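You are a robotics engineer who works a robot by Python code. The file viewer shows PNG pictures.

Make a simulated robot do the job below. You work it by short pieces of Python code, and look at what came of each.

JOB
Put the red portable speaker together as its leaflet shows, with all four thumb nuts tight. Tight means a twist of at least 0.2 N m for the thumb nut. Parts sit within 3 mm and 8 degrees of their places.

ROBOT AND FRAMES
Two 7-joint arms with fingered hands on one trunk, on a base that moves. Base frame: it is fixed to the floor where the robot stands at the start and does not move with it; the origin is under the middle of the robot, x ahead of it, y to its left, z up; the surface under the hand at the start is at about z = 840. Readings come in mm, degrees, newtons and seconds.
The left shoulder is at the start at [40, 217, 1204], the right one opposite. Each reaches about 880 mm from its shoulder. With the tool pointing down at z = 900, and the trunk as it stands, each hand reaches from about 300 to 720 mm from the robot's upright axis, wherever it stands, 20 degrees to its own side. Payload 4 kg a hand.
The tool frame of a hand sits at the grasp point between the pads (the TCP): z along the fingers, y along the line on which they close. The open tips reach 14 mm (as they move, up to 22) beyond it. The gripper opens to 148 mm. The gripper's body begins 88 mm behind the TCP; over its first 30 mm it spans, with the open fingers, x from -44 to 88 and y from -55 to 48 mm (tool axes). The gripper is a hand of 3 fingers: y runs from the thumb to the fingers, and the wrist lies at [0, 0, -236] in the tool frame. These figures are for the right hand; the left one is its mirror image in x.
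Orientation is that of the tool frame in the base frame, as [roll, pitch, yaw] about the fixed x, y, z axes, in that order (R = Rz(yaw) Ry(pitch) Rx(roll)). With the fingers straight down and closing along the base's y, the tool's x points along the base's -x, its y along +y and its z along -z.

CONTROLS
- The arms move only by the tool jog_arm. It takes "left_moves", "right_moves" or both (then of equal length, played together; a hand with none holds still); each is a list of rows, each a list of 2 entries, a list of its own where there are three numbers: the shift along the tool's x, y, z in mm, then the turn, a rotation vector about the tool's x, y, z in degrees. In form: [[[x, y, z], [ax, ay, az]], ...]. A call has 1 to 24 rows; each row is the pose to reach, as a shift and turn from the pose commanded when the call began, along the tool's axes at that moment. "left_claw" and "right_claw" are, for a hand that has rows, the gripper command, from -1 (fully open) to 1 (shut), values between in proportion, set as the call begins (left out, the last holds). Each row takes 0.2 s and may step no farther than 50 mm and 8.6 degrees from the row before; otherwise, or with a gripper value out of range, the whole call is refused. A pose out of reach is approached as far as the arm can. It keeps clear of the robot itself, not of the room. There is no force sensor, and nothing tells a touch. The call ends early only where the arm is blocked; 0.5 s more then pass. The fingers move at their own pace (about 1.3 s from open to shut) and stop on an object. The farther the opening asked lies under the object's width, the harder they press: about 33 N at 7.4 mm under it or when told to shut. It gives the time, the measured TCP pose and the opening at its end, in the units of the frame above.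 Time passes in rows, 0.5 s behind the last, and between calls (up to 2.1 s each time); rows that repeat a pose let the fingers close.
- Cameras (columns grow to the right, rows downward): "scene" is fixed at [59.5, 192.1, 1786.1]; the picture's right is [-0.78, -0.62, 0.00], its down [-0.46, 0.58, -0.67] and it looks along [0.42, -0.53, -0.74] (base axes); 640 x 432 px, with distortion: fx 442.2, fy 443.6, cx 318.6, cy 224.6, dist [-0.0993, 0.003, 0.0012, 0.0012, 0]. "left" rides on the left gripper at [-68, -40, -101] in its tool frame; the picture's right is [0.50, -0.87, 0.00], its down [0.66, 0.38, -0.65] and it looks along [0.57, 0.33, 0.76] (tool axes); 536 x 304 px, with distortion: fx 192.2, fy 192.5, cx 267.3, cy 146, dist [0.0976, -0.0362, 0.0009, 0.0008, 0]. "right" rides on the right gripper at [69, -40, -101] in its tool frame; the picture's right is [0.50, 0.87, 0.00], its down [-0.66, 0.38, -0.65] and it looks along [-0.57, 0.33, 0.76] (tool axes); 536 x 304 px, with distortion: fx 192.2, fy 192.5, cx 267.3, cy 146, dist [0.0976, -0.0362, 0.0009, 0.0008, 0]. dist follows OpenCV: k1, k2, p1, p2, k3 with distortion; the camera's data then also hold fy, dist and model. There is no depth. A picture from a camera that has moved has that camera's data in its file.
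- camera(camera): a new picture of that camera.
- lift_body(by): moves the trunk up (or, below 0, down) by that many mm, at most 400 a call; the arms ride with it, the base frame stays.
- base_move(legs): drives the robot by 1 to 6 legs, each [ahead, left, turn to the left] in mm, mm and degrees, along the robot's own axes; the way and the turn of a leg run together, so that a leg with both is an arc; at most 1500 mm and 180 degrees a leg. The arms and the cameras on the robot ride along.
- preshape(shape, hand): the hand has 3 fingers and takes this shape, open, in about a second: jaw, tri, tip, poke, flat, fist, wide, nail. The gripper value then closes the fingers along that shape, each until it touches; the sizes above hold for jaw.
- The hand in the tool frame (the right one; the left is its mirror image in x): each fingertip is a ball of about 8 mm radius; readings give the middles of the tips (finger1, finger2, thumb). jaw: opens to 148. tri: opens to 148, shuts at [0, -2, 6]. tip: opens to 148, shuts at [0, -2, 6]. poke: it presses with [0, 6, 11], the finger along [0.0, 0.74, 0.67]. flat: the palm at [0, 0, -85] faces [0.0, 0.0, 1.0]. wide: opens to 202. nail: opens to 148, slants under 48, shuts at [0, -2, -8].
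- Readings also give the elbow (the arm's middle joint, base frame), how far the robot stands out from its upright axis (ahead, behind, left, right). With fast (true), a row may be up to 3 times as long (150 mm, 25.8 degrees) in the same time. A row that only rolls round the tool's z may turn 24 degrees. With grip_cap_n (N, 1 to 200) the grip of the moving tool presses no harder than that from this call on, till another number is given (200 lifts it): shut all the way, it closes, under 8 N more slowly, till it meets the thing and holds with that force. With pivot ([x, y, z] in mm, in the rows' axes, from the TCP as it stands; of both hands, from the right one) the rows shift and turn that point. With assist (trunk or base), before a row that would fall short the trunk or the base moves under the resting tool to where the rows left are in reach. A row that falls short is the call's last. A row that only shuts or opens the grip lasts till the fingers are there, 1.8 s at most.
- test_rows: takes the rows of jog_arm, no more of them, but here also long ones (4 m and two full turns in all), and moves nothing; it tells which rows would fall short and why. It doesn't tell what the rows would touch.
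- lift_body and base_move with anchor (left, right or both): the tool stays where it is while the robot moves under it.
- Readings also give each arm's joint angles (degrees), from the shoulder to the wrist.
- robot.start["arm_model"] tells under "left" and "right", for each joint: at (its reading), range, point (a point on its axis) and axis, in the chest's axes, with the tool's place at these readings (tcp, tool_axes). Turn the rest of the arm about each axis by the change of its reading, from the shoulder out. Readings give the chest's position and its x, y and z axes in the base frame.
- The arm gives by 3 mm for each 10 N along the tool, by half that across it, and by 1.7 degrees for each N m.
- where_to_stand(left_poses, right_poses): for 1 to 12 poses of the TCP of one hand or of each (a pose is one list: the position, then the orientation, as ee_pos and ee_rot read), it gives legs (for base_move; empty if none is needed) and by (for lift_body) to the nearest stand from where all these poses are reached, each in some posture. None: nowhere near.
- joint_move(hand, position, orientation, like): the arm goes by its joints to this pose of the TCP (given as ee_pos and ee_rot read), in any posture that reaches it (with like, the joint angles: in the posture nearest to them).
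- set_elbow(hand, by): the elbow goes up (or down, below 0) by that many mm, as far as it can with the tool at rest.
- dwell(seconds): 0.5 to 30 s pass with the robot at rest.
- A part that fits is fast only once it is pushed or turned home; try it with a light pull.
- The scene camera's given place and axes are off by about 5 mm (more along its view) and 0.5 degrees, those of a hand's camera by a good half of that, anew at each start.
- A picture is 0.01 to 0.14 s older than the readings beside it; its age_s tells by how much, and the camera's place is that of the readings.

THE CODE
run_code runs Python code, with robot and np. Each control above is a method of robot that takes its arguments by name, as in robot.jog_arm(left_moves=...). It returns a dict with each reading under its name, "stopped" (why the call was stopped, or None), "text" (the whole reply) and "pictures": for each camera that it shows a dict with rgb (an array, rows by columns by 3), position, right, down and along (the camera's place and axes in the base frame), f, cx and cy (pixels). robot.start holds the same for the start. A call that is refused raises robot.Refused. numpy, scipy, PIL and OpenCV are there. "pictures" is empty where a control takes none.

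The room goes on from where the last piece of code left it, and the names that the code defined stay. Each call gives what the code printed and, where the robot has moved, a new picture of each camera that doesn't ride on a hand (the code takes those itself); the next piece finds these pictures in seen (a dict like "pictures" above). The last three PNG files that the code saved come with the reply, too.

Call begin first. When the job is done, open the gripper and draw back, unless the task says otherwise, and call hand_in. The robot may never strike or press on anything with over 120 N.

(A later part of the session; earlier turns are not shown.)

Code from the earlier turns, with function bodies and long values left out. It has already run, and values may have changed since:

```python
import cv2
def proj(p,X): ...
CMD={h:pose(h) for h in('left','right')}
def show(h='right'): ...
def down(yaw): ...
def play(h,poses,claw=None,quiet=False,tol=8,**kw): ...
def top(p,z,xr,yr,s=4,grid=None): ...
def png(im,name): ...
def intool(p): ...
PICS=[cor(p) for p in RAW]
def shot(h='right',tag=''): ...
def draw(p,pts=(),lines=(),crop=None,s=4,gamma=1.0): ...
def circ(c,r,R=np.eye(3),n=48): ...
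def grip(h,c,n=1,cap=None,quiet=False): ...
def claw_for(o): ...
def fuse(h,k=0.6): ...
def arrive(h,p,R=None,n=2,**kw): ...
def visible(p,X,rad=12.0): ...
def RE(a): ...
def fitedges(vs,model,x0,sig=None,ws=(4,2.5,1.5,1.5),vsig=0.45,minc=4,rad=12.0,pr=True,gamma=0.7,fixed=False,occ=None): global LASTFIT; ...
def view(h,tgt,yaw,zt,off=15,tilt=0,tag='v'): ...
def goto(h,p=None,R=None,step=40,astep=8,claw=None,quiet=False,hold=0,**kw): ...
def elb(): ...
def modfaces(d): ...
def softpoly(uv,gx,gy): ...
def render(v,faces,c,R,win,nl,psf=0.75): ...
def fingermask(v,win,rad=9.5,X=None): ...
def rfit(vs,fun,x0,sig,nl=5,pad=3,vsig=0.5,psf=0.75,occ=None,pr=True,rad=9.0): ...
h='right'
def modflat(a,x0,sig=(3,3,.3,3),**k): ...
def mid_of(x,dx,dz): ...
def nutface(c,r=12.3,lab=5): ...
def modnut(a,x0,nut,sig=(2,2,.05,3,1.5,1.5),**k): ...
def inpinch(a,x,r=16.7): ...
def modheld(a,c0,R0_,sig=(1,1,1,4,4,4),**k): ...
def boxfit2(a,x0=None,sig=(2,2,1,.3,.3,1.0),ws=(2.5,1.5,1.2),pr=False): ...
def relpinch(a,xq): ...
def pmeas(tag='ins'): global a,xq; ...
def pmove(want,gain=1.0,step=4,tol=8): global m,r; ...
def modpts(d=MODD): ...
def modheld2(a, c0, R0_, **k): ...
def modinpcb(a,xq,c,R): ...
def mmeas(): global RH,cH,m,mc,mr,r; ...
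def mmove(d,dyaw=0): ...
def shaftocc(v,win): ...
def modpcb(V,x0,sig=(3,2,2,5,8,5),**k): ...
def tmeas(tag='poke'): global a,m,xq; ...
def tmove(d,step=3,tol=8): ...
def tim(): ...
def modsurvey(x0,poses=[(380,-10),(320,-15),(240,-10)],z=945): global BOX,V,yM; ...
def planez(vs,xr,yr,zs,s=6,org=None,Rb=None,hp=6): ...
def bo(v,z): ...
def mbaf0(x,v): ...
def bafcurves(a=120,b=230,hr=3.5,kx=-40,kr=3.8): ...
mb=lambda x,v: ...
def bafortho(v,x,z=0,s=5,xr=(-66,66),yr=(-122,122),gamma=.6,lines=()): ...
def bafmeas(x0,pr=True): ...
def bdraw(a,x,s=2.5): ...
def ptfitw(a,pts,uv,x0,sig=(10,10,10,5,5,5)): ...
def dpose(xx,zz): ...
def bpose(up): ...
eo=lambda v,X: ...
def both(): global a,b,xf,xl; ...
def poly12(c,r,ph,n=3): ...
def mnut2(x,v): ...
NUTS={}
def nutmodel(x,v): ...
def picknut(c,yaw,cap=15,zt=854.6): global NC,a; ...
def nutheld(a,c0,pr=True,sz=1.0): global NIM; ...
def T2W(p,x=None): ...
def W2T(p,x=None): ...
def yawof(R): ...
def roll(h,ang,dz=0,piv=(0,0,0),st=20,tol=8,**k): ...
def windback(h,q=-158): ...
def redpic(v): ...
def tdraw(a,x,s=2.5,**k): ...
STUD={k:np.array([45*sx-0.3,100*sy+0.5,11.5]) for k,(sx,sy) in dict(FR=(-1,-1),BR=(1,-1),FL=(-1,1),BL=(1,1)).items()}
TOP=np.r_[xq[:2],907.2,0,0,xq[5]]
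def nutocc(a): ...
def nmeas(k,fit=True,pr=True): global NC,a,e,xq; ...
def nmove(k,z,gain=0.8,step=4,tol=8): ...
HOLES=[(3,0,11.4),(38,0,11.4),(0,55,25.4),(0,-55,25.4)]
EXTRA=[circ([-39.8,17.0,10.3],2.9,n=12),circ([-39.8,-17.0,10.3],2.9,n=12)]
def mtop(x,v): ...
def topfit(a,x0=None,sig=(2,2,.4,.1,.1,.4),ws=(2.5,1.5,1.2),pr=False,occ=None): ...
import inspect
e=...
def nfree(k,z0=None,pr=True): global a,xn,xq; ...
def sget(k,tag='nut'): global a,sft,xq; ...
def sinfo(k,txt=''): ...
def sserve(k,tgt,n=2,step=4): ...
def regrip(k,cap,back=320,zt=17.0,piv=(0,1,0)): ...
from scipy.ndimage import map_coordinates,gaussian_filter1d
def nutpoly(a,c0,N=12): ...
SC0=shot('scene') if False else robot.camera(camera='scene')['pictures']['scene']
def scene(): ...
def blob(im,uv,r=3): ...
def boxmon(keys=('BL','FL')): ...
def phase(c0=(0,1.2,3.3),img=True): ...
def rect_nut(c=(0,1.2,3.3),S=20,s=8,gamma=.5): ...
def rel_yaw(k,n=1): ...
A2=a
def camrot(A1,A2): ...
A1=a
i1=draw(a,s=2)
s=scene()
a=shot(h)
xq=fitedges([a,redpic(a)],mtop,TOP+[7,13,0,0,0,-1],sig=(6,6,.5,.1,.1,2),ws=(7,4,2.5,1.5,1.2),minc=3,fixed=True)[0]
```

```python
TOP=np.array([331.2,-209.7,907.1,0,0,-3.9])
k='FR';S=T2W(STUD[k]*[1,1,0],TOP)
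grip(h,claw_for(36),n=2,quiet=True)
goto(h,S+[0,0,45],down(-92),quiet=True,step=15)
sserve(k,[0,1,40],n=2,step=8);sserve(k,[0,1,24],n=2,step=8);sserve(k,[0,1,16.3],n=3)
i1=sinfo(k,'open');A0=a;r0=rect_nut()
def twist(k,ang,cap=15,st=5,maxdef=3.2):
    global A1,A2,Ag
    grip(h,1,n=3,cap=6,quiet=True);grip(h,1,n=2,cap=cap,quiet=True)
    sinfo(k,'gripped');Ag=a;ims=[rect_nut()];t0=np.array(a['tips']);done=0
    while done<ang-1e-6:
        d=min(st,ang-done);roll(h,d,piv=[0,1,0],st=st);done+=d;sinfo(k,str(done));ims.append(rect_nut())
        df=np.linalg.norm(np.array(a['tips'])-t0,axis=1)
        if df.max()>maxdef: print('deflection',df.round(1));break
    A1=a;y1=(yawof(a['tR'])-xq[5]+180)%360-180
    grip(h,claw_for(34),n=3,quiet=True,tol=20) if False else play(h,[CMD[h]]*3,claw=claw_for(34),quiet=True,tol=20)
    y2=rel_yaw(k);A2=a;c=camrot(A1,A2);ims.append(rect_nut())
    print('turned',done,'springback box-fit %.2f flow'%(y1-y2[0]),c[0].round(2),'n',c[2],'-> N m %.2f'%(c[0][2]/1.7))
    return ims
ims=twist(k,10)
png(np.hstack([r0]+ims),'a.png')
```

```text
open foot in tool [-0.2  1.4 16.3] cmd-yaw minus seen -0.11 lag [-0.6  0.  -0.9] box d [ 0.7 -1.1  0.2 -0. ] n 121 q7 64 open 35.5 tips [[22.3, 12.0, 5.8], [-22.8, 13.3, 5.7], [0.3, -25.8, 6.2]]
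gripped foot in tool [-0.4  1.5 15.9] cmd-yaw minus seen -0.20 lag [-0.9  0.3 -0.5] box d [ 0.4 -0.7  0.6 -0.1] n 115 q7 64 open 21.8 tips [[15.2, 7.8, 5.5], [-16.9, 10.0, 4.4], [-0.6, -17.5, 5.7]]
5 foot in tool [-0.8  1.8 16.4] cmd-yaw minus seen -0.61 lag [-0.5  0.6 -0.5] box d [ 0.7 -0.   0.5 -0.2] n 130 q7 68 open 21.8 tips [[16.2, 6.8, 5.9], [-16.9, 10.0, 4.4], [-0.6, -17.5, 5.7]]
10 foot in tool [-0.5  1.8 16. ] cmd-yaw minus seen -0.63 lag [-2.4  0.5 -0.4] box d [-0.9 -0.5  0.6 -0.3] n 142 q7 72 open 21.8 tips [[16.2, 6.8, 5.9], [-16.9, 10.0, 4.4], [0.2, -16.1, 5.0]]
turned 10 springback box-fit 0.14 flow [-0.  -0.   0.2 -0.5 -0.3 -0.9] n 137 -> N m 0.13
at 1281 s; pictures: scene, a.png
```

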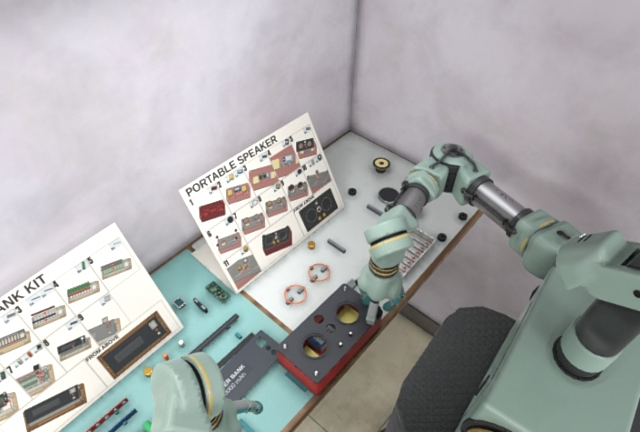

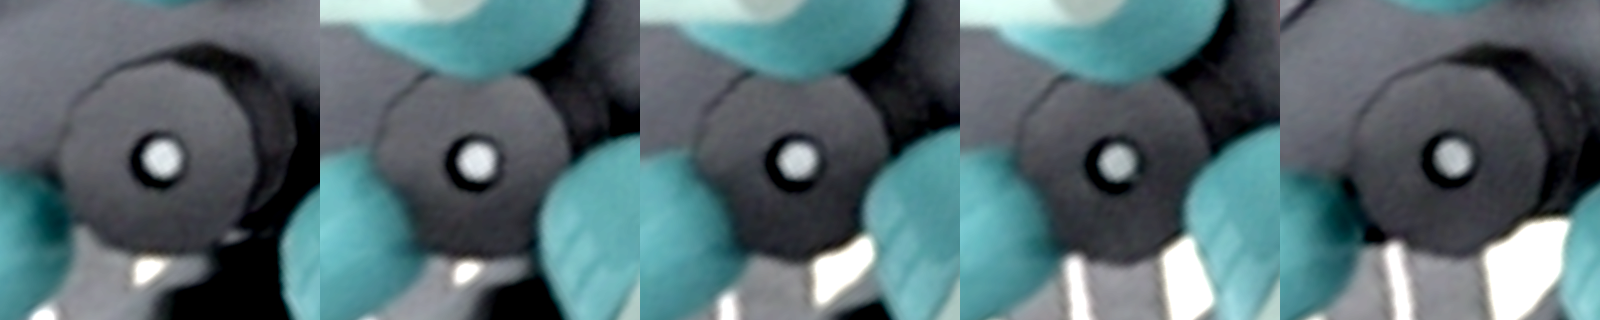

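```python
def rect_box(k,A=None,S=18,s=10,gamma=.5,z=13.0):
    A=a if A is None else A
    x=topfit(A,sig=(2,2,1,.1,.1,.6));g=np.arange(-S,S,1/s);X,Y=np.meshgrid(g,g)
    P=np.c_[STUD[k][0]-Y.ravel(),STUD[k][1]-X.ravel(),np.full(X.size,z)]@RE(x[3:6]).T+x[:3]
    uv=proj(A,P).reshape(len(g),len(g),2).astype(np.float32)
    im=(255*(np.asarray(A['rgb'])/255.)**gamma).astype(np.uint8)
    return np.clip((cv2.remap(im,uv[...,0],uv[...,1],cv2.INTER_CUBIC).astype(float)-60)*2.2,0,255).astype(np.uint8)
b0=rect_box(k,A0);b1=rect_box(k,A2)
roll(h,-14,piv=[0,1,0]);roll(h,4,piv=[0,1,0])
sserve(k,[0,1,16.3],n=3)
ims=twist(k,20,maxdef=3.0);b2=rect_box(k,A2)
png(np.hstack([b0,b1,b2]),'a.png');png(np.hstack(ims),'b.png')
```

```text
gripped foot in tool [ 0.4  0.8 15.6] cmd-yaw minus seen -0.52 lag [-1.6  0.8 -0.5] box d [-0.9 -1.2  0.9 -0.2] n 119 q7 64 open 23.5 tips [[15.8, 8.3, 5.0], [-16.8, 9.2, 5.2], [-0.3, -18.1, 4.9]]
5 foot in tool [-0.   0.9 15.9] cmd-yaw minus seen -0.90 lag [-1.7  0.8 -0.2] box d [-0.9 -0.8  0.8 -0.3] n 122 q7 68 open 22.6 tips [[15.8, 8.3, 5.0], [-16.8, 9.2, 5.2], [-0.3, -18.1, 4.9]]
10 foot in tool [-0.2  1.1 16.1] cmd-yaw minus seen -0.79 lag [-1.5 -0.2 -0.6] box d [-1.  -1.5  0.2 -0.3] n 146 q7 73 open 22.7 tips [[15.7, 6.3, 4.8], [-17.1, 8.8, 4.9], [0.0, -16.4, 5.0]]
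15 foot in tool [-0.4  0.9 16.2] cmd-yaw minus seen -0.66 lag [-1.8  1.1 -1.4] box d [-1.  -0.2 -0.7 -0.2] n 151 q7 76 open 22.7 tips [[15.7, 6.3, 4.8], [-16.3, 9.1, 4.6], [0.0, -16.4, 5.0]]
20 foot in tool [-0.2  0.6 16.4] cmd-yaw minus seen -0.39 lag [-1.5  0.8 -1. ] box d [-0.8 -0.4 -0.4  0. ] n 159 q7 81 open 22.8 tips [[15.3, 7.9, 5.2], [-16.0, 9.6, 5.2], [0.0, -16.4, 5.0]]
turned 20 springback box-fit 0.12 flow [-0.  -0.   0.3  0.1 -0.1 -0.2] n 118 -> N m 0.16
at 1290 s; pictures: scene, a.png, b.png
```

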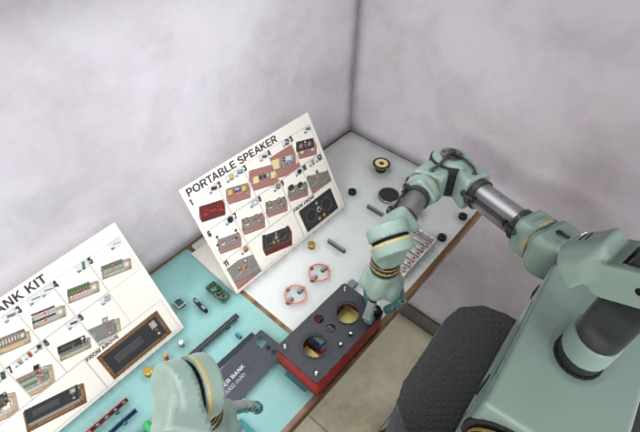

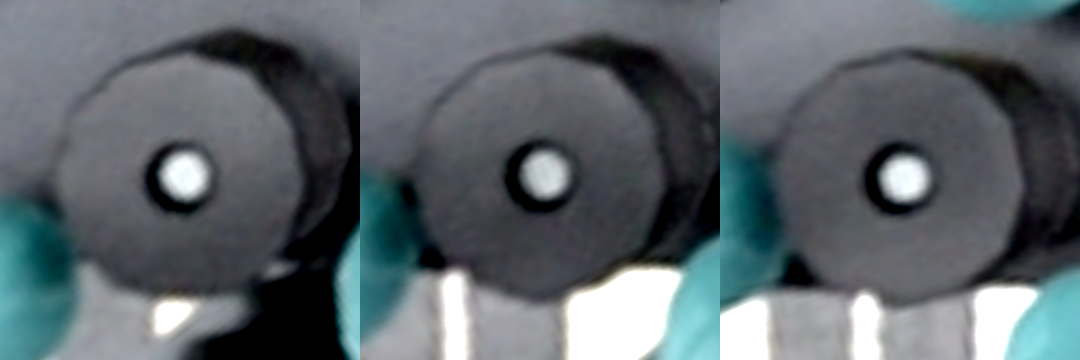

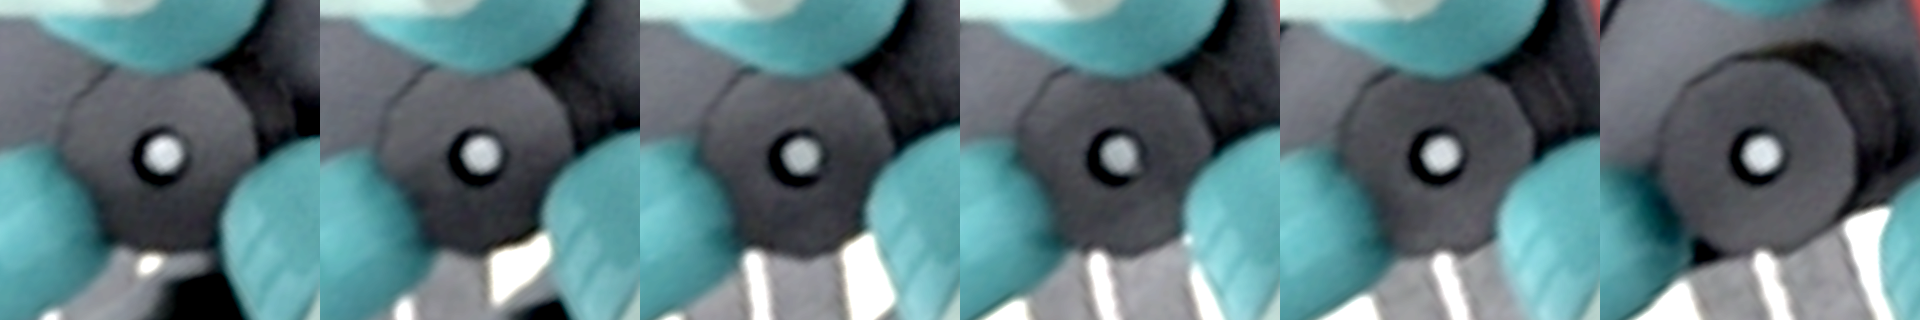

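```python
def nphase(k,A,z=13.0):
    """phase of the nut's 12 corners in the box frame, from gradient directions of its top edge"""
    x=topfit(A,sig=(2,2,1,.1,.1,.6));s=6;g=np.arange(-17,17,1/s);X,Y=np.meshgrid(g,g)
    c0=T2W([STUD[k][0],STUD[k][1],z],x)
    c,_=fitedges([A],lambda x_,v:[circ(x_[:3],3.25,n=16),circ(x_[:3],12.9,n=36)],c0,sig=(1,1,.05),ws=(2,1.5),rad=8.5,pr=False,minc=2.5,gamma=.5)
    P=np.c_[X.ravel(),Y.ravel(),0*X.ravel()]@RE(x[3:6]).T+c
    uv=proj(A,P);I=255*(np.asarray(A['rgb']).mean(2)/255.)**.5
    im=map_coordinates(I,[uv[:,1],uv[:,0]],order=3).reshape(X.shape)
    from scipy.ndimage import gaussian_filter as gf
    gx=gf(im,3,order=(0,1));gy=gf(im,3,order=(1,0));m=np.hypot(gx,gy)*s;an=np.arctan2(gy,gx);r=np.hypot(X,Y);th=np.arctan2(Y,X)
    u=(A['position']-c)@RE(x[3:6]);az=np.arctan2(u[1],u[0])
    vis=visible(A,P,10).reshape(X.shape)
    dev=(an-th+np.pi/2)%np.pi-np.pi/2
    out=[]
    for sel in (np.cos(th-az)>np.cos(np.radians(65)),np.cos(th-az)<=np.cos(np.radians(65))):
        w=np.minimum(m,12)**2*np.exp(-(r-12.9)**2/(2*.5**2))*vis*sel*(np.abs(dev)<.4)
        zc=(w*dev*np.exp(12j*th)).sum()/w.sum()   # dev ~ +sin(12(th-corner))
        out.append((round(float((np.degrees(np.angle(zc))-90)/12%30),1),round(float(abs(zc)),3)))
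    return out
print([nphase(k,A) for A in (A0,A2)]);A20=A2
roll(h,-24,piv=[0,1,0]);roll(h,4,piv=[0,1,0])
sserve(k,[0,1,16.3],n=3);sget(k);Ab=a
ims=twist(k,12,cap=25,st=6,maxdef=3.0);print([nphase(k,A) for A in (Ab,A2)])
png(np.hstack([rect_box(k,Ab),rect_box(k,A2)]),'a.png');png(np.hstack(ims),'b.png')
```

```text
[[(26.8, 0.086), (28.8, 0.037)], [(27.4, 0.066), (27.3, 0.048)]]
gripped foot in tool [-0.1  1.8 15.8] cmd-yaw minus seen -0.46 lag [-1.5 -0.2 -1.7] box d [-0.6 -1.6  0.  -0.3] n 126 q7 63 open 22.2 tips [[14.9, 8.6, 5.5], [-15.5, 9.3, 4.7], [-0.4, -15.6, 5.4]]
6 foot in tool [-0.8  1.8 16.5] cmd-yaw minus seen -0.51 lag [-0.3 -0.5 -0.2] box d [ 0.6 -1.   0.9 -0.3] n 136 q7 68 open 22.1 tips [[15.0, 6.7, 5.3], [-16.1, 11.0, 4.5], [-0.4, -15.6, 5.4]]
12 foot in tool [-0.5  2.7 16.4] cmd-yaw minus seen -1.09 lag [-1.1  0.7 -0.7] box d [-0.7 -0.1  0.4 -0.5] n 147 q7 73 open 21.6 tips [[16.0, 5.6, 4.9], [-16.3, 10.6, 5.6], [-0.2, -14.6, 4.0]]
deflection [3.3 1.8 1.7]
turned 12 springback box-fit 0.22 flow [ 0.1  0.   0.3 -0.5  0.2 -0.8] n 114 -> N m 0.16
[[(27.3, 0.08), (24.6, 0.053)], [(26.2, 0.093), (3.2, 0.013)]]
at 1298 s; pictures: scene, a.png, b.png
```

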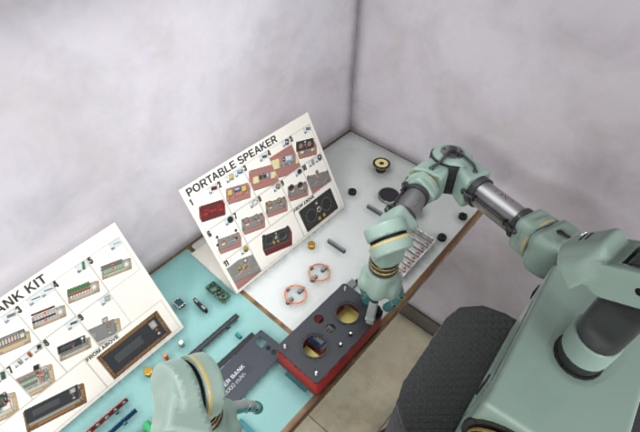

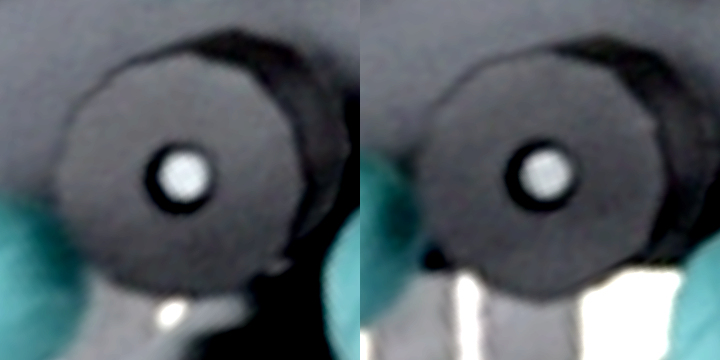

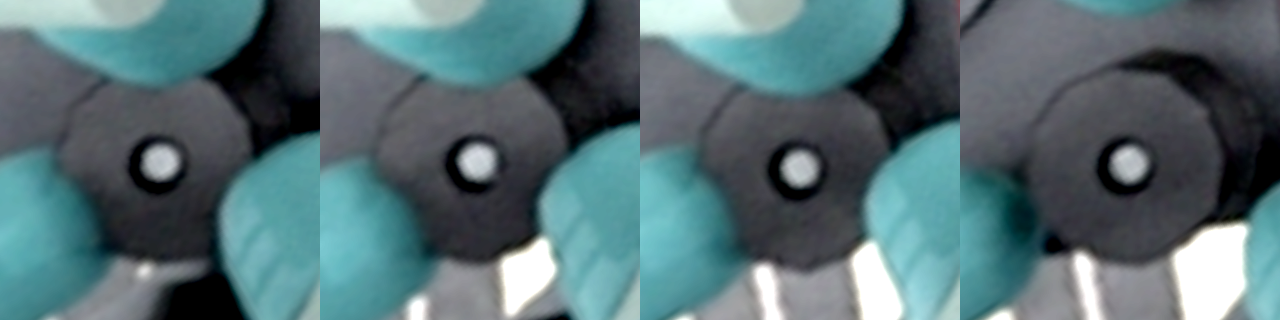

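```python
def lat(t):
    t=np.array(t);return np.array([-.5*t[0,0]+.866*t[0,1],-.5*t[1,0]-.866*t[1,1],t[2,0]])
def tphase(A,c0=(0,1.2,3.5)):
    """corner phase in the tool frame (deg mod 30), camera-side top edge"""
    pt=intool(A);s=6;g=np.arange(-17,17,1/s);X,Y=np.meshgrid(g,g)
    c,_=fitedges([pt],lambda x_,v:[circ(x_[:3],3.25,n=16),circ(x_[:3],12.9,n=36)],c0,sig=(2,2,.05),ws=(3,2,1.5),rad=8.5,pr=False,minc=2.5,gamma=.5)
    P=np.c_[X.ravel(),Y.ravel(),0*X.ravel()]+c
    uv=proj(pt,P);I=255*(np.asarray(A['rgb']).mean(2)/255.)**.5
    im=map_coordinates(I,[uv[:,1],uv[:,0]],order=3).reshape(X.shape)
    from scipy.ndimage import gaussian_filter as gf
    gx=gf(im,3,order=(0,1));gy=gf(im,3,order=(1,0));m=np.hypot(gx,gy)*s;an=np.arctan2(gy,gx);r=np.hypot(X,Y);th=np.arctan2(Y,X)
    rgb=np.stack([map_coordinates(np.asarray(A['rgb'])[...,i].astype(float),[uv[:,1],uv[:,0]],order=1) for i in range(3)],-1).reshape(*X.shape,3)
    teal=gf(((rgb[...,1]-rgb[...,0])>8).astype(float),5)>.03
    dev=(an-th+np.pi/2)%np.pi-np.pi/2
    w=np.minimum(m,8)**2*np.exp(-(r-12.9)**2/(2*.5**2))*(~teal)*(np.abs(dev)<.4)
    zc=(w*dev*np.exp(12j*th)).sum()/w.sum()
    return (np.degrees(np.angle(zc))-90)/12%30,abs(zc),c
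last=None
for A in PICS[-125:]:
    if A['h']!='right': continue
    y=yawof(A['cmd'][1])
    key=(round(y,1),A['opening'])
    if key==last: continue
    last=key
    try: ph,q,c=tphase(A)
    except Exception as ex: ph,q,c=np.nan,0,np.zeros(3)
    print(A['id'],'yaw %.0f'%y,'open',A['opening'],'tool phase %.1f (%.2f)'%(ph,q),'abs %.1f'%((ph-y)%30),'lat',lat(A['tips']).round(1),'c',c[:2].round(1),'yawlag %.1f'%((yawof(A['tR'])-y+180)%360-180))
```

```text
.6 lat [-1.1  0.7  0.4] c [-2.1  2. ] yawlag -0.1
554 yaw -73 open 22.7 tool phase 25.7 (0.05) abs 9.1 lat [-1.4 -0.2  0.3] c [-1.4  3. ] yawlag -0.3
555 yaw -127 open 21.9 tool phase 27.4 (0.05) abs 4.1 lat [-0.4 -0.5  0.3] c [-1.1  2.6] yawlag -0.3
556 yaw 180 open 23.4 tool phase 26.8 (0.06) abs 26.8 lat [-0.   0.8 -0.3] c [-1.4  2.2] yawlag -0.3
558 yaw 140 open 31.5 tool phase 14.0 (0.05) abs 24.0 lat [ 0.2 -0.5 -0.2] c [0.6 2. ] yawlag -0.2
561 yaw 140 open 19.2 tool phase 15.5 (0.04) abs 25.5 lat [-0.1  0.1  0. ] c [-1.1  1.3] yawlag -0.3
562 yaw 120 open 19.6 tool phase 13.0 (0.06) abs 13.0 lat [-0.1 -0.8  0. ] c [-0.6  1.5] yawlag -0.3
563 yaw 100 open 19.7 tool phase 16.1 (0.07) abs 6.1 lat [-0.1  0.2  0. ] c [-1.   1.5] yawlag -0.2
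564 yaw 80 open 19.7 tool phase 13.8 (0.07) abs 23.8 lat [0.5 0.2 0. ] c [-0.9  1.6] yawlag -0.3
565 yaw 60 open 19.2 tool phase 14.9 (0.04) abs 14.9 lat [0.5 0.2 0. ] c [-1.   1.4] yawlag -0.2
566 yaw 40 open 19.2 tool phase 13.9 (0.06) abs 3.9 lat [ 0.5  0.2 -0.3] c [-1.2  1.9] yawlag -0.3
567 yaw 20 open 20.0 tool phase 13.9 (0.07) abs 23.9 lat [-0.2  0.2  0.1] c [-0.7  1.8] yawlag -0.2
568 yaw -0 open 20.9 tool phase 13.0 (0.07) abs 13.0 lat [ 0.7 -0.2 -0.3] c [-0.6  1.9] yawlag -0.2
569 yaw -20 open 20.8 tool phase 11.4 (0.07) abs 1.4 lat [ 0.7 -0.3 -0.3] c [-0.6  1.8] yawlag -0.2
570 yaw -40 open 20.8 tool phase 12.7 (0.08) abs 22.7 lat [ 0.7 -0.3 -0.3] c [-0.6  2. ] yawlag -0.2
571 yaw -60 open 19.3 tool phase 13.4 (0.09) abs 13.4 lat [ 0.7 -1.3 -0.3] c [-0.1  1.7] yawlag -0.3
572 yaw -80 open 19.3 tool phase 13.7 (0.06) abs 3.7 lat [ 0.7 -0.3  0.1] c [-0.1  1.1] yawlag -0.2
573 yaw -100 open 20.0 tool phase 14.9 (0.05) abs 24.9 lat [ 0.2 -0.5  0.1] c [-0.   1.1] yawlag -0.3
574 yaw -120 open 19.3 tool phase 14.9 (0.07) abs 14.9 lat [ 0.2 -0.4  0.1] c [0.1 1. ] yawlag -0.4
575 yaw -140 open 19.0 tool phase 16.5 (0.07) abs 6.5 lat [ 0.2 -0.9  0.1] c [-0.8  0.9] yawlag -0.3
576 yaw -160 open 19.0 tool phase 11.8 (0.04) abs 21.8 lat [0.2 0.7 0.1] c [-0.9  1.5] yawlag -0.3
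577 yaw 180 open 19.9 tool phase 13.2 (0.06) abs 13.2 lat [0.2 0.7 0.1] c [-0.7  1.5] yawlag -0.3
578 yaw 140 open 32.8 tool phase 1.9 (0.05) abs 11.9 lat [ 0.3 -0.2  0.8] c [0.6 0.8] yawlag -0.3
582 yaw 140 open 22.1 tool phase 1.7 (0.04) abs 11.7 lat [ 0.1  0.5 -0.4] c [-1.   0.9] yawlag -0.2
583 yaw 130 open 22.0 tool phase 29.2 (0.05) abs 19.2 lat [-0.5 -0.5 -0.3] c [-0.6  1.5] yawlag 0.0
584 yaw 120 open 21.9 tool phase 1.2 (0.06) abs 1.2 lat [ 0.   0.4 -0.3] c [-0.5  1.5] yawlag -0.3
585 yaw 110 open 21.9 tool phase 0.6 (0.06) abs 10.6 lat [ 0.   0.4 -0.3] c [-0.6  1.5] yawlag 0.0
586 yaw 100 open 21.9 tool phase 1.0 (0.06) abs 21.0 lat [ 0.   0.4 -0.3] c [-0.1  1.4] yawlag -0.3
587 yaw 90 open 21.9 tool phase 1.0 (0.07) abs 1.0 lat [ 0.   0.4 -0.3] c [-0.6  1.5] yawlag -0.2
588 yaw 80 open 22.1 tool phase 1.5 (0.05) abs 11.5 lat [-0.3  0.4 -0.3] c [-0.8  1.6] yawlag -0.2
589 yaw 70 open 21.8 tool phase 0.5 (0.04) abs 20.5 lat [-0.3  0.4 -0.3] c [-0.6  1.7] yawlag 0.0
590 yaw 60 open 22.8 tool phase 0.2 (0.08) abs 0.2 lat [-0.2  0.4  0.7] c [-0.7  1.8] yawlag -0.1
591 yaw 50 open 22.0 tool phase 1.2 (0.06) abs 11.2 lat [1.  0.4 0.3] c [-0.6  1.9] yawlag -0.1
592 yaw 40 open 21.9 tool phase 26.9 (0.05) abs 16.9 lat [-0.7 -0.8 -0.8] c [-0.2  1.9] yawlag 0.1
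593 yaw 30 open 22.2 tool phase 26.6 (0.07) abs 26.6 lat [ 0.8 -0.8 -0.2] c [-0.5  2.4] yawlag -0.3
594 yaw 20 open 21.0 tool phase 23.7 (0.03) abs 3.7 lat [ 0.7 -0.8 -0.6] c [0.  2.2] yawlag -0.2
595 yaw 10 open 21.1 tool phase 25.3 (0.06) abs 15.3 lat [ 0.6 -0.8  0.8] c [-0.7  2.1] yawlag 0.0
596 yaw -0 open 21.4 tool phase 21.1 (0.05) abs 21.1 lat [ 0.6 -0.8  0.8] c [-0.5  1.4] yawlag -0.2
597 yaw -10 open 21.6 tool phase 18.5 (0.07) abs 28.5 lat [ 0.6 -1.5  0.8] c [-0.4  1.2] yawlag -0.2
598 yaw -20 open 21.7 tool phase 14.7 (0.07) abs 4.7 lat [-0.5  0.2  0.8] c [-0.9  0.9] yawlag -0.2
599 yaw -30 open 22.1 tool phase 13.6 (0.06) abs 13.6 lat [ 0.3  0.2 -0.2] c [-0.9  1.3] yawlag -0.1
600 yaw -45 open 22.0 tool phase 7.5 (0.07) abs 22.5 lat [ 0.3 -0.4 -0.2] c [-0.9  1.7] yawlag -0.1
601 yaw -60 open 22.7 tool phase 6.5 (0.07) abs 6.5 lat [-1.3 -0.4 -0.2] c [-0.8  1.4] yawlag 0.0
602 yaw -75 open 22.6 tool phase 29.9 (0.07) abs 14.9 lat [-1.3 -0.4 -0.2] c [-1.   1.6] yawlag 0.0
603 yaw -90 open 21.9 tool phase 14.6 (0.07) abs 14.6 lat [-2.4  0.7  0.2] c [-0.9  2.4] yawlag -0.1
604 yaw -105 open 20.7 tool phase 1.2 (0.05) abs 16.2 lat [-1.8  1.6  0.2] c [-0.3  2.6] yawlag -0.2
605 yaw -120 open 20.7 tool phase 15.9 (0.03) abs 15.9 lat [-4.3 -0.6  0.2] c [-0.   2.8] yawlag -0.0
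606 yaw -135 open 21.0 tool phase 4.2 (0.05) abs 19.2 lat [-2.6 -2.3 -0.7] c [0.  1.2] yawlag 0.2
608 yaw -135 open 32.6 tool phase 4.8 (0.06) abs 19.8 lat [-0.5 -1.   0. ] c [1.3 2.1] yawlag -0.0
609 yaw -90 open 32.6 tool phase 18.1 (0.04) abs 18.1 lat [-0.5  0.7  0. ] c [-0.   2.2] yawlag 0.0
613 yaw -90 open 21.1 tool phase 15.6 (0.04) abs 15.6 lat [0.2 0.2 0.6] c [-0.3  1.1] yawlag -0.3
614 yaw -97 open 21.0 tool phase 6.7 (0.03) abs 13.7 lat [-1.9 -0.7  0.6] c [-0.1  0.5] yawlag 0.0
615 yaw -104 open 20.6 tool phase 5.8 (0.06) abs 19.8 lat [-1.9 -2.1  0.6] c [0.1 0.5] yawlag 0.2
616 yaw -111 open 20.6 tool phase 6.9 (0.06) abs 27.9 lat [-1.9 -0.7  0.6] c [0. 1.] yawlag 0.1
617 yaw -118 open 20.6 tool phase 5.7 (0.06) abs 3.7 lat [-0.5 -0.1  0.6] c [0.  1.1] yawlag 0.2
618 yaw -125 open 20.6 tool phase 9.0 (0.06) abs 14.0 lat [-0.5 -0.1  0.6] c [-0.1  1.4] yawlag 0.4
619 yaw -132 open 20.6 tool phase 9.0 (0.07) abs 21.0 lat [-0.5 -0.1  0.6] c [-0.1  1.3] yawlag 0.5
620 yaw -139 open 20.8 tool phase 9.5 (0.08) abs 28.5 lat [-0.5 -0.1  0.6] c [-0.1  1.3] yawlag 0.3
621 yaw -146 open 20.8 tool phase 8.2 (0.09) abs 4.2 lat [-0.3 -0.1  0.6] c [0.3 1.1] yawlag 0.2
622 yaw -153 open 20.7 tool phase 7.2 (0.08) abs 10.2 lat [-0.3 -0.1  0.6] c [0.5 0.9] yawlag 0.5
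623 yaw -160 open 21.3 tool phase 0.8 (0.05) abs 10.8 lat [-0.1 -1.6  0.6] c [-1.7  1. ] yawlag 0.4
624 yaw -167 open 17.0 tool phase 27.2 (0.04) abs 14.2 lat [ 6.6 13.2 -0.4] c [-1.6 -1.4] yawlag -0.2
626 yaw -168 open 32.8 tool phase 7.8 (0.16) abs 26.2 lat [-0.3  6.4 -0.1] c [-0.7  1.7] yawlag -0.0
627 yaw -167 open 50.0 tool phase 1.1 (0.03) abs 18.5 lat [-0.7  0.  -0.3] c [-0.2  1.3] yawlag 0.0
628 yaw -92 open 35.5 tool phase 17.2 (0.06) abs 19.2 lat [-0.8 -0.1  0.3] c [-0.1  1.3] yawlag 0.2
636 yaw -92 open 21.8 tool phase 5.0 (0.07) abs 7.0 lat [-0.8 -0.2 -0.6] c [-1.6  1.8] yawlag 0.1
637 yaw -97 open 21.8 tool phase 28.2 (0.06) abs 5.2 lat [-2.2 -0.2 -0.6] c [-1.6  1.6] yawlag 0.4
638 yaw -102 open 21.8 tool phase 25.5 (0.04) abs 7.5 lat [-2.2 -0.2  0.2] c [-1.6  1.9] yawlag 0.3
639 yaw -102 open 35.7 tool phase 25.7 (0.04) abs 7.7 lat [ 0.1 -0.1  0. ] c [0.2 1.4] yawlag 0.0
640 yaw -92 open 35.8 tool phase 4.2 (0.06) abs 6.2 lat [ 0.1 -0.1  0. ] c [-0.7  1.8] yawlag 0.1
643 yaw -92 open 23.5 tool phase 6.1 (0.06) abs 8.1 lat [-0.7  0.4 -0.3] c [-0.8  0.7] yawlag 0.3
644 yaw -97 open 22.6 tool phase 28.5 (0.08) abs 5.5 lat [-0.7  0.4 -0.3] c [-1.2  0.8] yawlag 0.6
645 yaw -102 open 22.7 tool phase 26.5 (0.05) abs 8.5 lat [-2.4  0.9  0. ] c [-1.1  1. ] yawlag 0.5
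646 yaw -107 open 22.7 tool phase 22.4 (0.08) abs 9.4 lat [-2.4  0.3  0. ] c [-1.3  1. ] yawlag 0.4
647 yaw -112 open 22.8 tool phase 17.8 (0.09) abs 9.8 lat [-0.8 -0.3  0. ] c [-1.1  1.1] yawlag 0.4
648 yaw -112 open 32.3 tool phase 15.0 (0.05) abs 7.0 lat [ 0.  -0.9  1.4] c [-1.   1.1] yawlag 0.1
649 yaw -92 open 33.9 tool phase 4.1 (0.05) abs 6.1 lat [ 0.  -0.9  0.4] c [-0.1  0.8] yawlag 0.1
652 yaw -92 open 22.2 tool phase 6.5 (0.05) abs 8.5 lat [-0.  -0.3 -0.4] c [-1.2  1.9] yawlag 0.2
653 yaw -98 open 22.1 tool phase 25.7 (0.04) abs 3.7 lat [-1.7 -1.5 -0.4] c [-1.5  1.6] yawlag 0.2
654 yaw -104 open 21.6 tool phase 24.8 (0.09) abs 8.8 lat [-3.2 -1.  -0.2] c [-1.3  2.7] yawlag 0.6
655 yaw -104 open 34.5 tool phase 24.3 (0.05) abs 8.3 lat [-0.8 -0.7 -0.2] c [-0.2  2.2] yawlag 0.4
at 1298 s; pictures: none, as the robot has not moved
```

```python
def tstep(k,txt=''):
    s=sget(k);ph,q,c=tphase(a,(0,1.2,s[2]-13));y=yawof(a['cmd'][1])
    r=dict(ab=(ph-y+xq[5]-TOP[5])%30,c=c,s=s,tz=a['tips'][:,2],yl=(yawof(a['tR'])-y+180)%360-180)
    print(txt,'yaw %.0f abs %.1f (%.2f) yawlag %.1f'%(y,r['ab'],q,r['yl']),'c',c[:2].round(1),'foot z %.1f'%s[2],'tips z',r['tz'],'lat',lat(a['tips']).round(1),'open',a['opening'],'lag',(a['tp']-CMD[h][0]).round(1),'box',(xq-TOP)[[0,1,5]].round(1))
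    return r
def twist(k,ang,cap=15,st=5,cmax=2.2,zmin=2.8,release=True):
    global A1,A2,Ag,SB
    grip(h,1,n=3,cap=6,quiet=True);grip(h,1,n=2,cap=cap,quiet=True)
    r0=tstep(k,'grip');Ag=a;done=0
    while done<ang-1e-6:
        d=min(st,ang-done);roll(h,d,piv=[0,1,0],st=st,tol=20);done+=d;r=tstep(k,'%4d'%done)
        if np.linalg.norm((r['c']-r0['c'])[:2])>cmax or r['tz'].min()<zmin or np.abs(lat(a['tips'])).max()>5.5: print('stop: grip shifting');break
    A1=a;ims=[rect_nut()]
    if release:
        play(h,[CMD[h]]*3,claw=claw_for(34),quiet=True,tol=20)
        tstep(k,'open');A2=a;c=camrot(A1,A2);ims.append(rect_nut());SB=c[0][2]/1.7
        print('turned',done,'springback',np.array2string(c[0],precision=2),'n',c[2],'-> N m %.2f'%SB)
    return ims
roll(h,-24,piv=[0,1,0]);roll(h,4,piv=[0,1,0])
sserve(k,[-0.3,1.3,15.8],n=3);tstep(k,'before')
ims=twist(k,35,cap=25);png(np.hstack(ims),'b.png')
```

```text
before yaw -84 abs 7.7 (0.06) yawlag 0.1 c [-1.3  0.9] foot z 15.4 tips z [6.1 5.5 5.9] lat [-0.8 -0.7 -0.2] open 34.5 lag [-0.6 -0.2 -0.4] box [-0.1 -1.8 -0.3]
grip yaw -84 abs 7.8 (0.06) yawlag 0.1 c [-1.4  0.7] foot z 15.5 tips z [5.7 5.5 4.5] lat [-0.8 -0.4 -0.3] open 21.4 lag [-0.8 -0.4 -0.4] box [ 0.  -1.7 -0.3]
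   5 yaw -89 abs 5.1 (0.07) yawlag 0.5 c [-0.6  0.8] foot z 15.3 tips z [4.8 4.4 4.5] lat [-0.8 -1.4 -0.3] open 21.0 lag [-0.8 -0.  -0.6] box [-0.1 -1.9 -0.3]
  10 yaw -94 abs 7.0 (0.08) yawlag 0.2 c [-0.9  0.7] foot z 15.4 tips z [4.8 4.9 4.5] lat [-0.8 -1.9 -0.3] open 21.0 lag [-0.7  1.  -1.4] box [ 0.4 -1.2 -0.5]
  15 yaw -99 abs 26.4 (0.00) yawlag 0.4 c [-0.6 -0. ] foot z 15.9 tips z [5.2 5.8 4.5] lat [-1.7 -1.8 -0.3] open 21.0 lag [-2.  -0.2 -0.8] box [-0.4 -0.7 -0.5]
  20 yaw -104 abs 16.3 (0.02) yawlag 0.8 c [-0.8 -0.1] foot z 15.6 tips z [5.2 6.  4.5] lat [-2.6 -3.4 -0.3] open 20.8 lag [-1.9  0.4 -0. ] box [-0.1 -0.1 -0.4]
  25 yaw -109 abs 9.4 (0.04) yawlag 1.0 c [-1.6  0. ] foot z 16.4 tips z [4.7 5.9 4.5] lat [-2.1 -2.6 -0.3] open 20.8 lag [-2.8  0.1 -0.5] box [-1.   0.3 -0.3]
  30 yaw -114 abs 21.8 (0.03) yawlag 0.6 c [-1.8 -0.3] foot z 16.0 tips z [5.  5.8 4.5] lat [-1.2 -1.3 -0.3] open 20.8 lag [-2.2 -0.4 -0.7] box [ 0.  -0.4 -0.3]
  35 yaw -119 abs 27.4 (0.05) yawlag 1.0 c [-2.2 -0. ] foot z 15.9 tips z [4.9 6.4 4.8] lat [ 1.7 -0.3  0.5] open 21.6 lag [-1.7 -1.4 -1.1] box [ 0.3 -0.6 -0.1]
open yaw -119 abs 29.0 (0.06) yawlag 0.3 c [-2.7  1.4] foot z 17.1 tips z [6.9 6.1 5.6] lat [1.4 0.7 0.5] open 34.3 lag [-1.1 -0.2  0.3] box [-0.1 -0.3 -0.1]
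turned 35 springback [ 0.07  0.09  0.81 -1.44 -0.53 -1.04] n 114 -> N m 0.48
at 1309 s; pictures: scene, b.png
```

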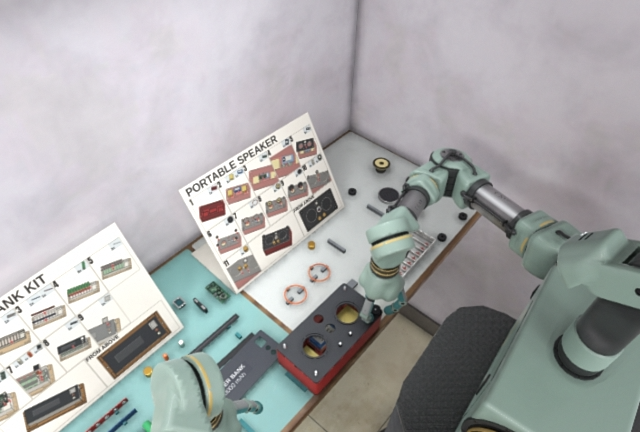

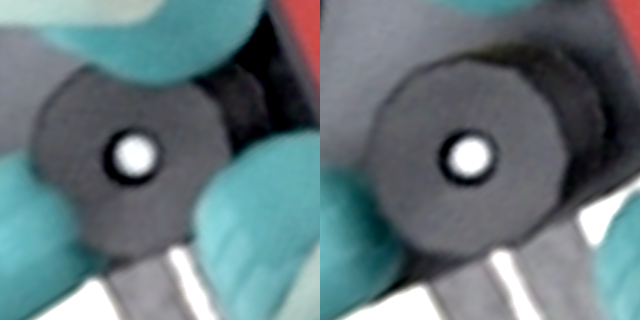

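```python
goto(h,CMD[h][0]+[0,0,50],step=10,quiet=True)
a=shot(h);xq=topfit(a,sig=(2,2,1,.1,.1,.6),pr=True);TOP=np.array([xq[0],xq[1],907.1,0,0,xq[5]])
print(NUTS)
goto(h,[300,-480,975],down(-90),quiet=True);show(h);print(elb())
goto(h,[277,-657,940],down(-90),quiet=True);show(h);print(elb())
a=shot(h);png(draw(a,pts=[[276.8,-657.3,852],[265.6,-770.5,852]],s=2),'a.png')
```

```text
fit [ 331.45 -210.25  906.27    0.07   -0.01   -3.98] sd [0.1  0.08 0.13 0.05 0.09 0.07] n 164 med px 0.19
{'a': array([ 310.1, -707.3,  852.1,    3.4,   12.7,    8.4]), 'b': array([ 276.8, -657.3,  851.8,    3.1,   12.7,    8.6]), 'c': array([ 265.6, -770.5,  852.2,    3.2,   12.7,    8.9])}
t=1312.5 right pos [ 299.5 -479.7  970.9] rot [179.8   0.3 -89.8] open 34.4 q [  94.   58.  -87.  128. -122.  114.   32.] elb [ 176. -736. 1189.] stopped None
151
t=1314.0 right pos [ 277.  -658.7  935.3] rot [179.9   0.4 -89.7] open 34.4 q [  92.   83.  -92.  119. -125.  110.    1.] elb [  28. -798. 1171.] stopped None
80
at 1314 s; pictures: scene, a.png
```

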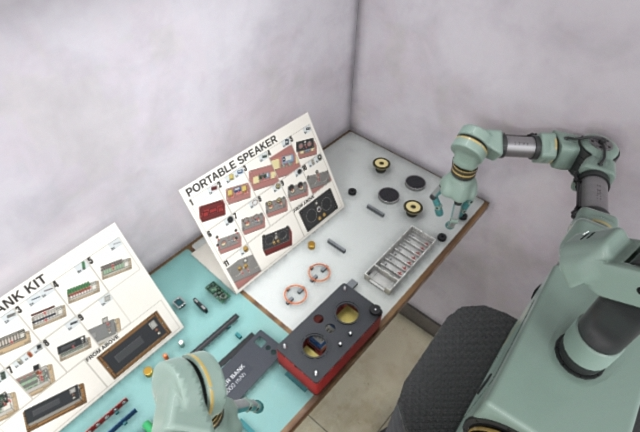

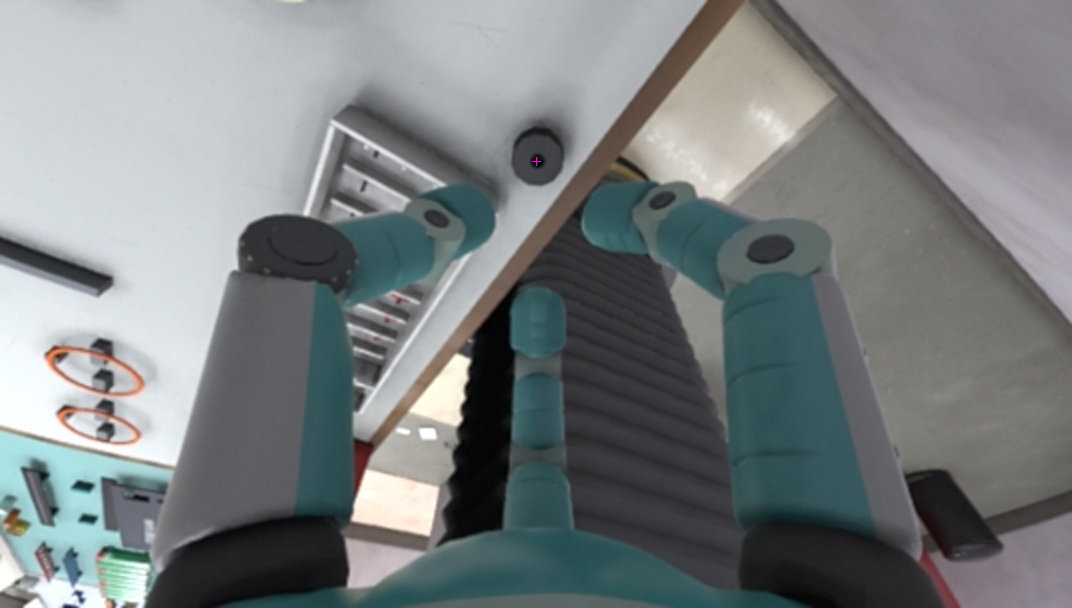

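```python
fuse(h,0.9)
picknut([276.8,-657.3],-90,cap=12);show(h)
```

```text
arrive right [ 277.7 -656.4  872.2] err [0.9 0.9 0.2] [-0.2 -0.1 -0.2] q [  83.   82.  -94.  118. -126.   97.    8.]
elbow 82
fit [ 276.78 -657.5   852.07] sd [0.08 0.09 0.1 ] n 45 med px 0.20
nut in tool before [-1.7  0.   3.1] lag [ 0.1 -0.2  0.7]
right jaw claw 1 open 22.9 [[16.2, 8.6, 5.0], [-16.2, 11.0, 5.0], [0.5, -15.8, 4.6]]
nut top in tool [-0.9  2.   1.9] tips mean [0.2 1.3 4.9] open 22.9
t=1322.5 right pos [ 275.6 -658.3  868.3] rot [180.   -0.1 -89.7] open 22.9 q [  82.   82.  -94.  118. -126.   96.    7.] elb [  34. -797. 1157.] stopped None
at 1322 s; pictures: scene, a.png
```

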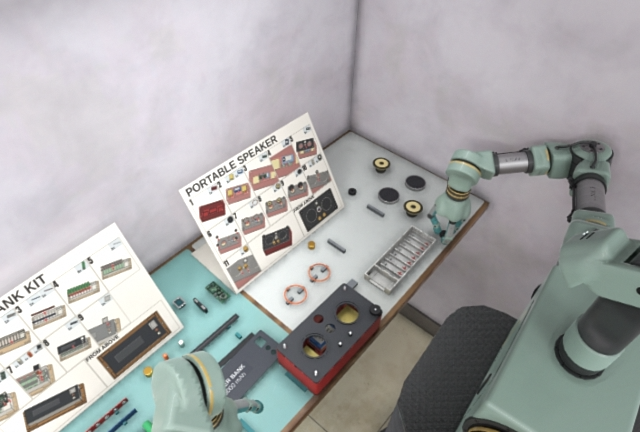

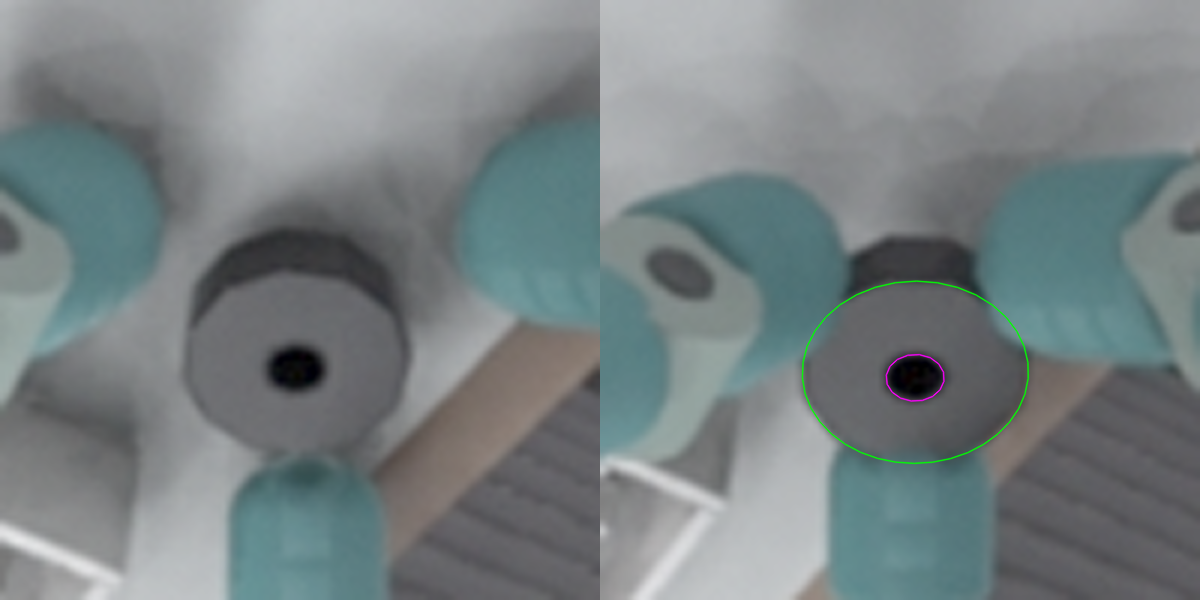

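```python
goto(h,CMD[h][0]+[0,0,100],step=20,quiet=True)
k='BR';S=T2W(STUD[k],TOP)
goto(h,[330,-480,970],down(-85),quiet=True)
goto(h,S+[0,0,50],down(-80),quiet=True)
arrive(h,S+[0,0,30],n=1,step=10)
ims=[nmeas(k)]
ims.append(nmove(k,6));ims.append(nmove(k,2.5));ims.append(nmove(k,1.5))
png(np.hstack(ims),'a.png');png(tdraw(a,xq,s=2),'b.png')
```

```text
arrive right [ 368.2 -313.   948.7] err [-1.  -0.4  0.1] [-0.   0.1  0.2] q [  89.   28.  -86.  109. -128.  114.   33.]
nut bottom - stud tip [-2.79  1.47 14.87] | NC [-1.2  1.5  1.9] lag [-1.  -0.4  0.1] box d [ 0.4 -1.1  0.1 -0.2] n 41 q7 33 open 22.8
nut bottom - stud tip [0.39 0.59 6.19] | NC [-1.2  1.4  1.9] lag [-0.3  0.8  0.2] box d [ 0.1 -0.   0.1 -0.2] n 38 q7 33 open 22.6
nut bottom - stud tip [-0.24  0.51  1.97] | NC [-1.2  1.5  1.9] lag [-0.7  0.8 -0.4] box d [-0.1 -0.6 -0.1 -0.2] n 39 q7 33 open 22.6
nut bottom - stud tip [ 0.23 -0.91  2.13] | NC [-1.   1.4  1.9] lag [-0.4 -0.5  0.2] box d [ 0.1 -1.  -0.1 -0.2] n 41 q7 33 open 22.6
at 1332 s; pictures: scene, a.png, b.png
```

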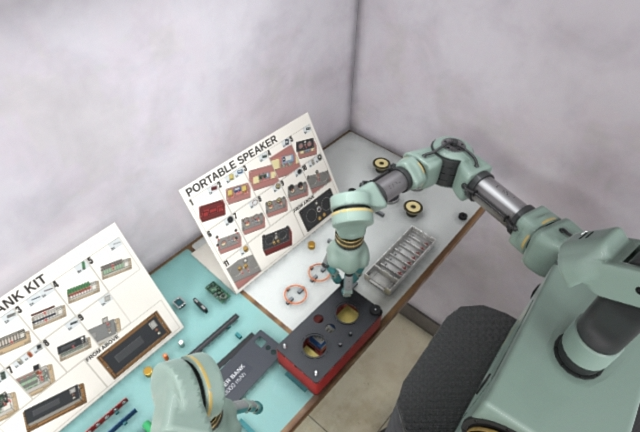

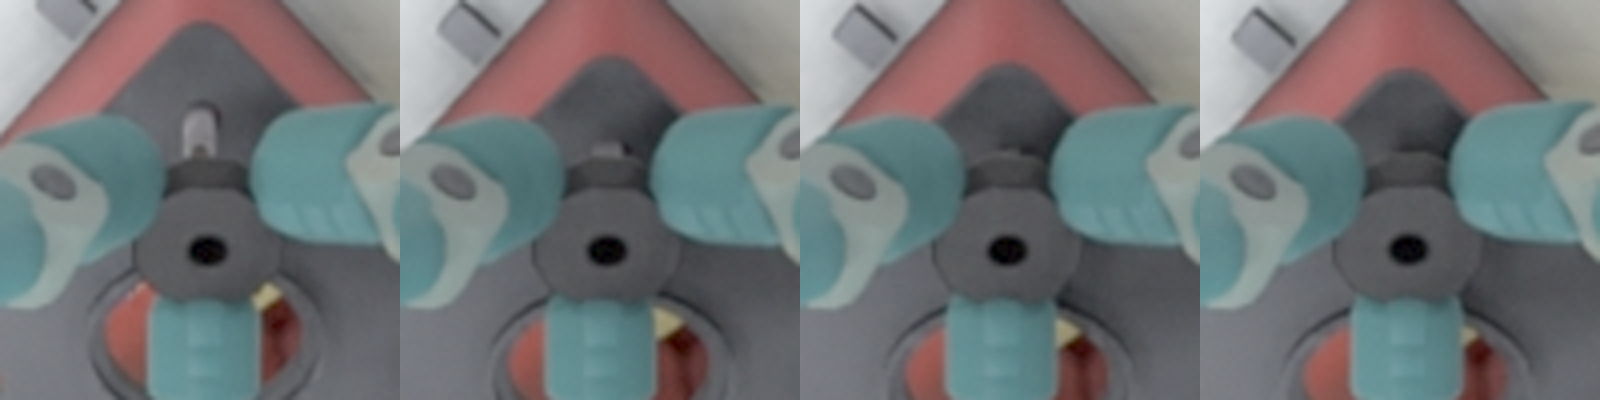

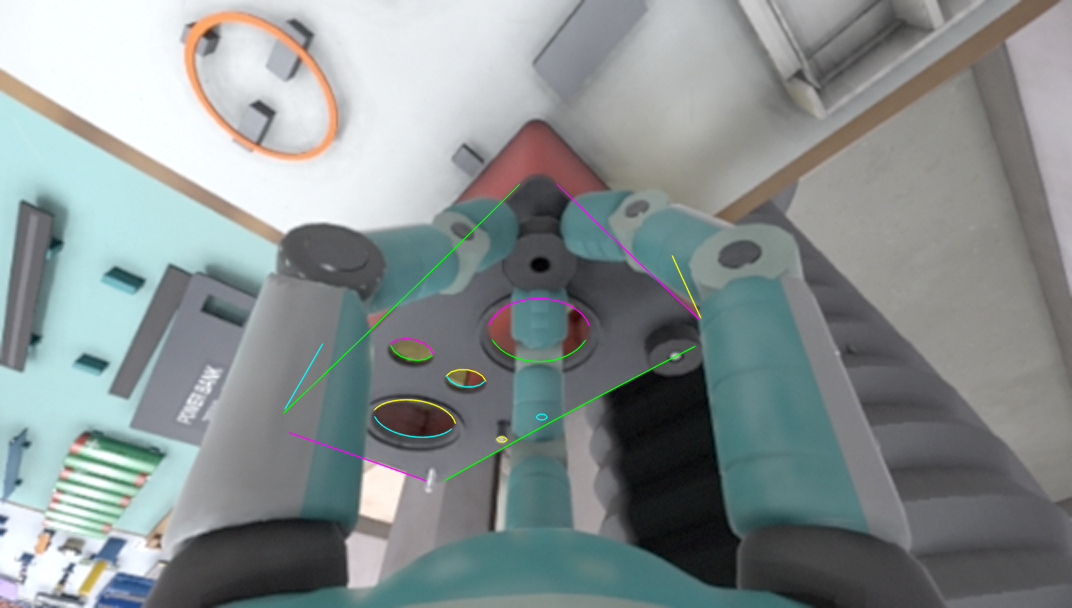

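```python
ims=[nmove(k,0.8,gain=.6)]
for z in(-1,-2.5,-4,-5.5):
    lag=(a['tp']-CMD[h][0])[2]
    if lag>1.6: print('contact');break
    ims.append(nmove(k,max(z,e[2]-2),gain=.5))
png(np.hstack(ims[-4:]),'a.png')
```

```text
nut bottom - stud tip [-0.63  0.09  0.55] | NC [-1.1  1.3  1.9] lag [-0.6  0.3 -0. ] box d [ 0.7 -0.6 -0.  -0.2] n 42 q7 33 open 22.6
nut bottom - stud tip [ 0.11  0.07 -1.35] | NC [-1.1  1.3  1.9] lag [-0.6  0.5 -1. ] box d [ 0.3 -0.3 -0.7 -0.2] n 41 q7 33 open 22.6
nut bottom - stud tip [ 0.32  0.18 -2.54] | NC [-1.1  1.4  1.9] lag [-0.3  0.5 -1. ] box d [ 0.3 -0.5 -0.6 -0.2] n 42 q7 33 open 22.6
nut bottom - stud tip [ 0.05  0.03 -3.77] | NC [-1.1  1.3  1.9] lag [-0.3  1.  -0.6] box d [ 0.3  0.1 -0.5 -0.1] n 41 q7 33 open 22.6
nut bottom - stud tip [-0.43  0.2  -5.8 ] | NC [-1.2  1.2  1.9] lag [-1.5  1.1 -0.6] box d [-0.2  0.  -0.1 -0.2] n 40 q7 34 open 22.7
at 1334 s; pictures: scene, a.png
```

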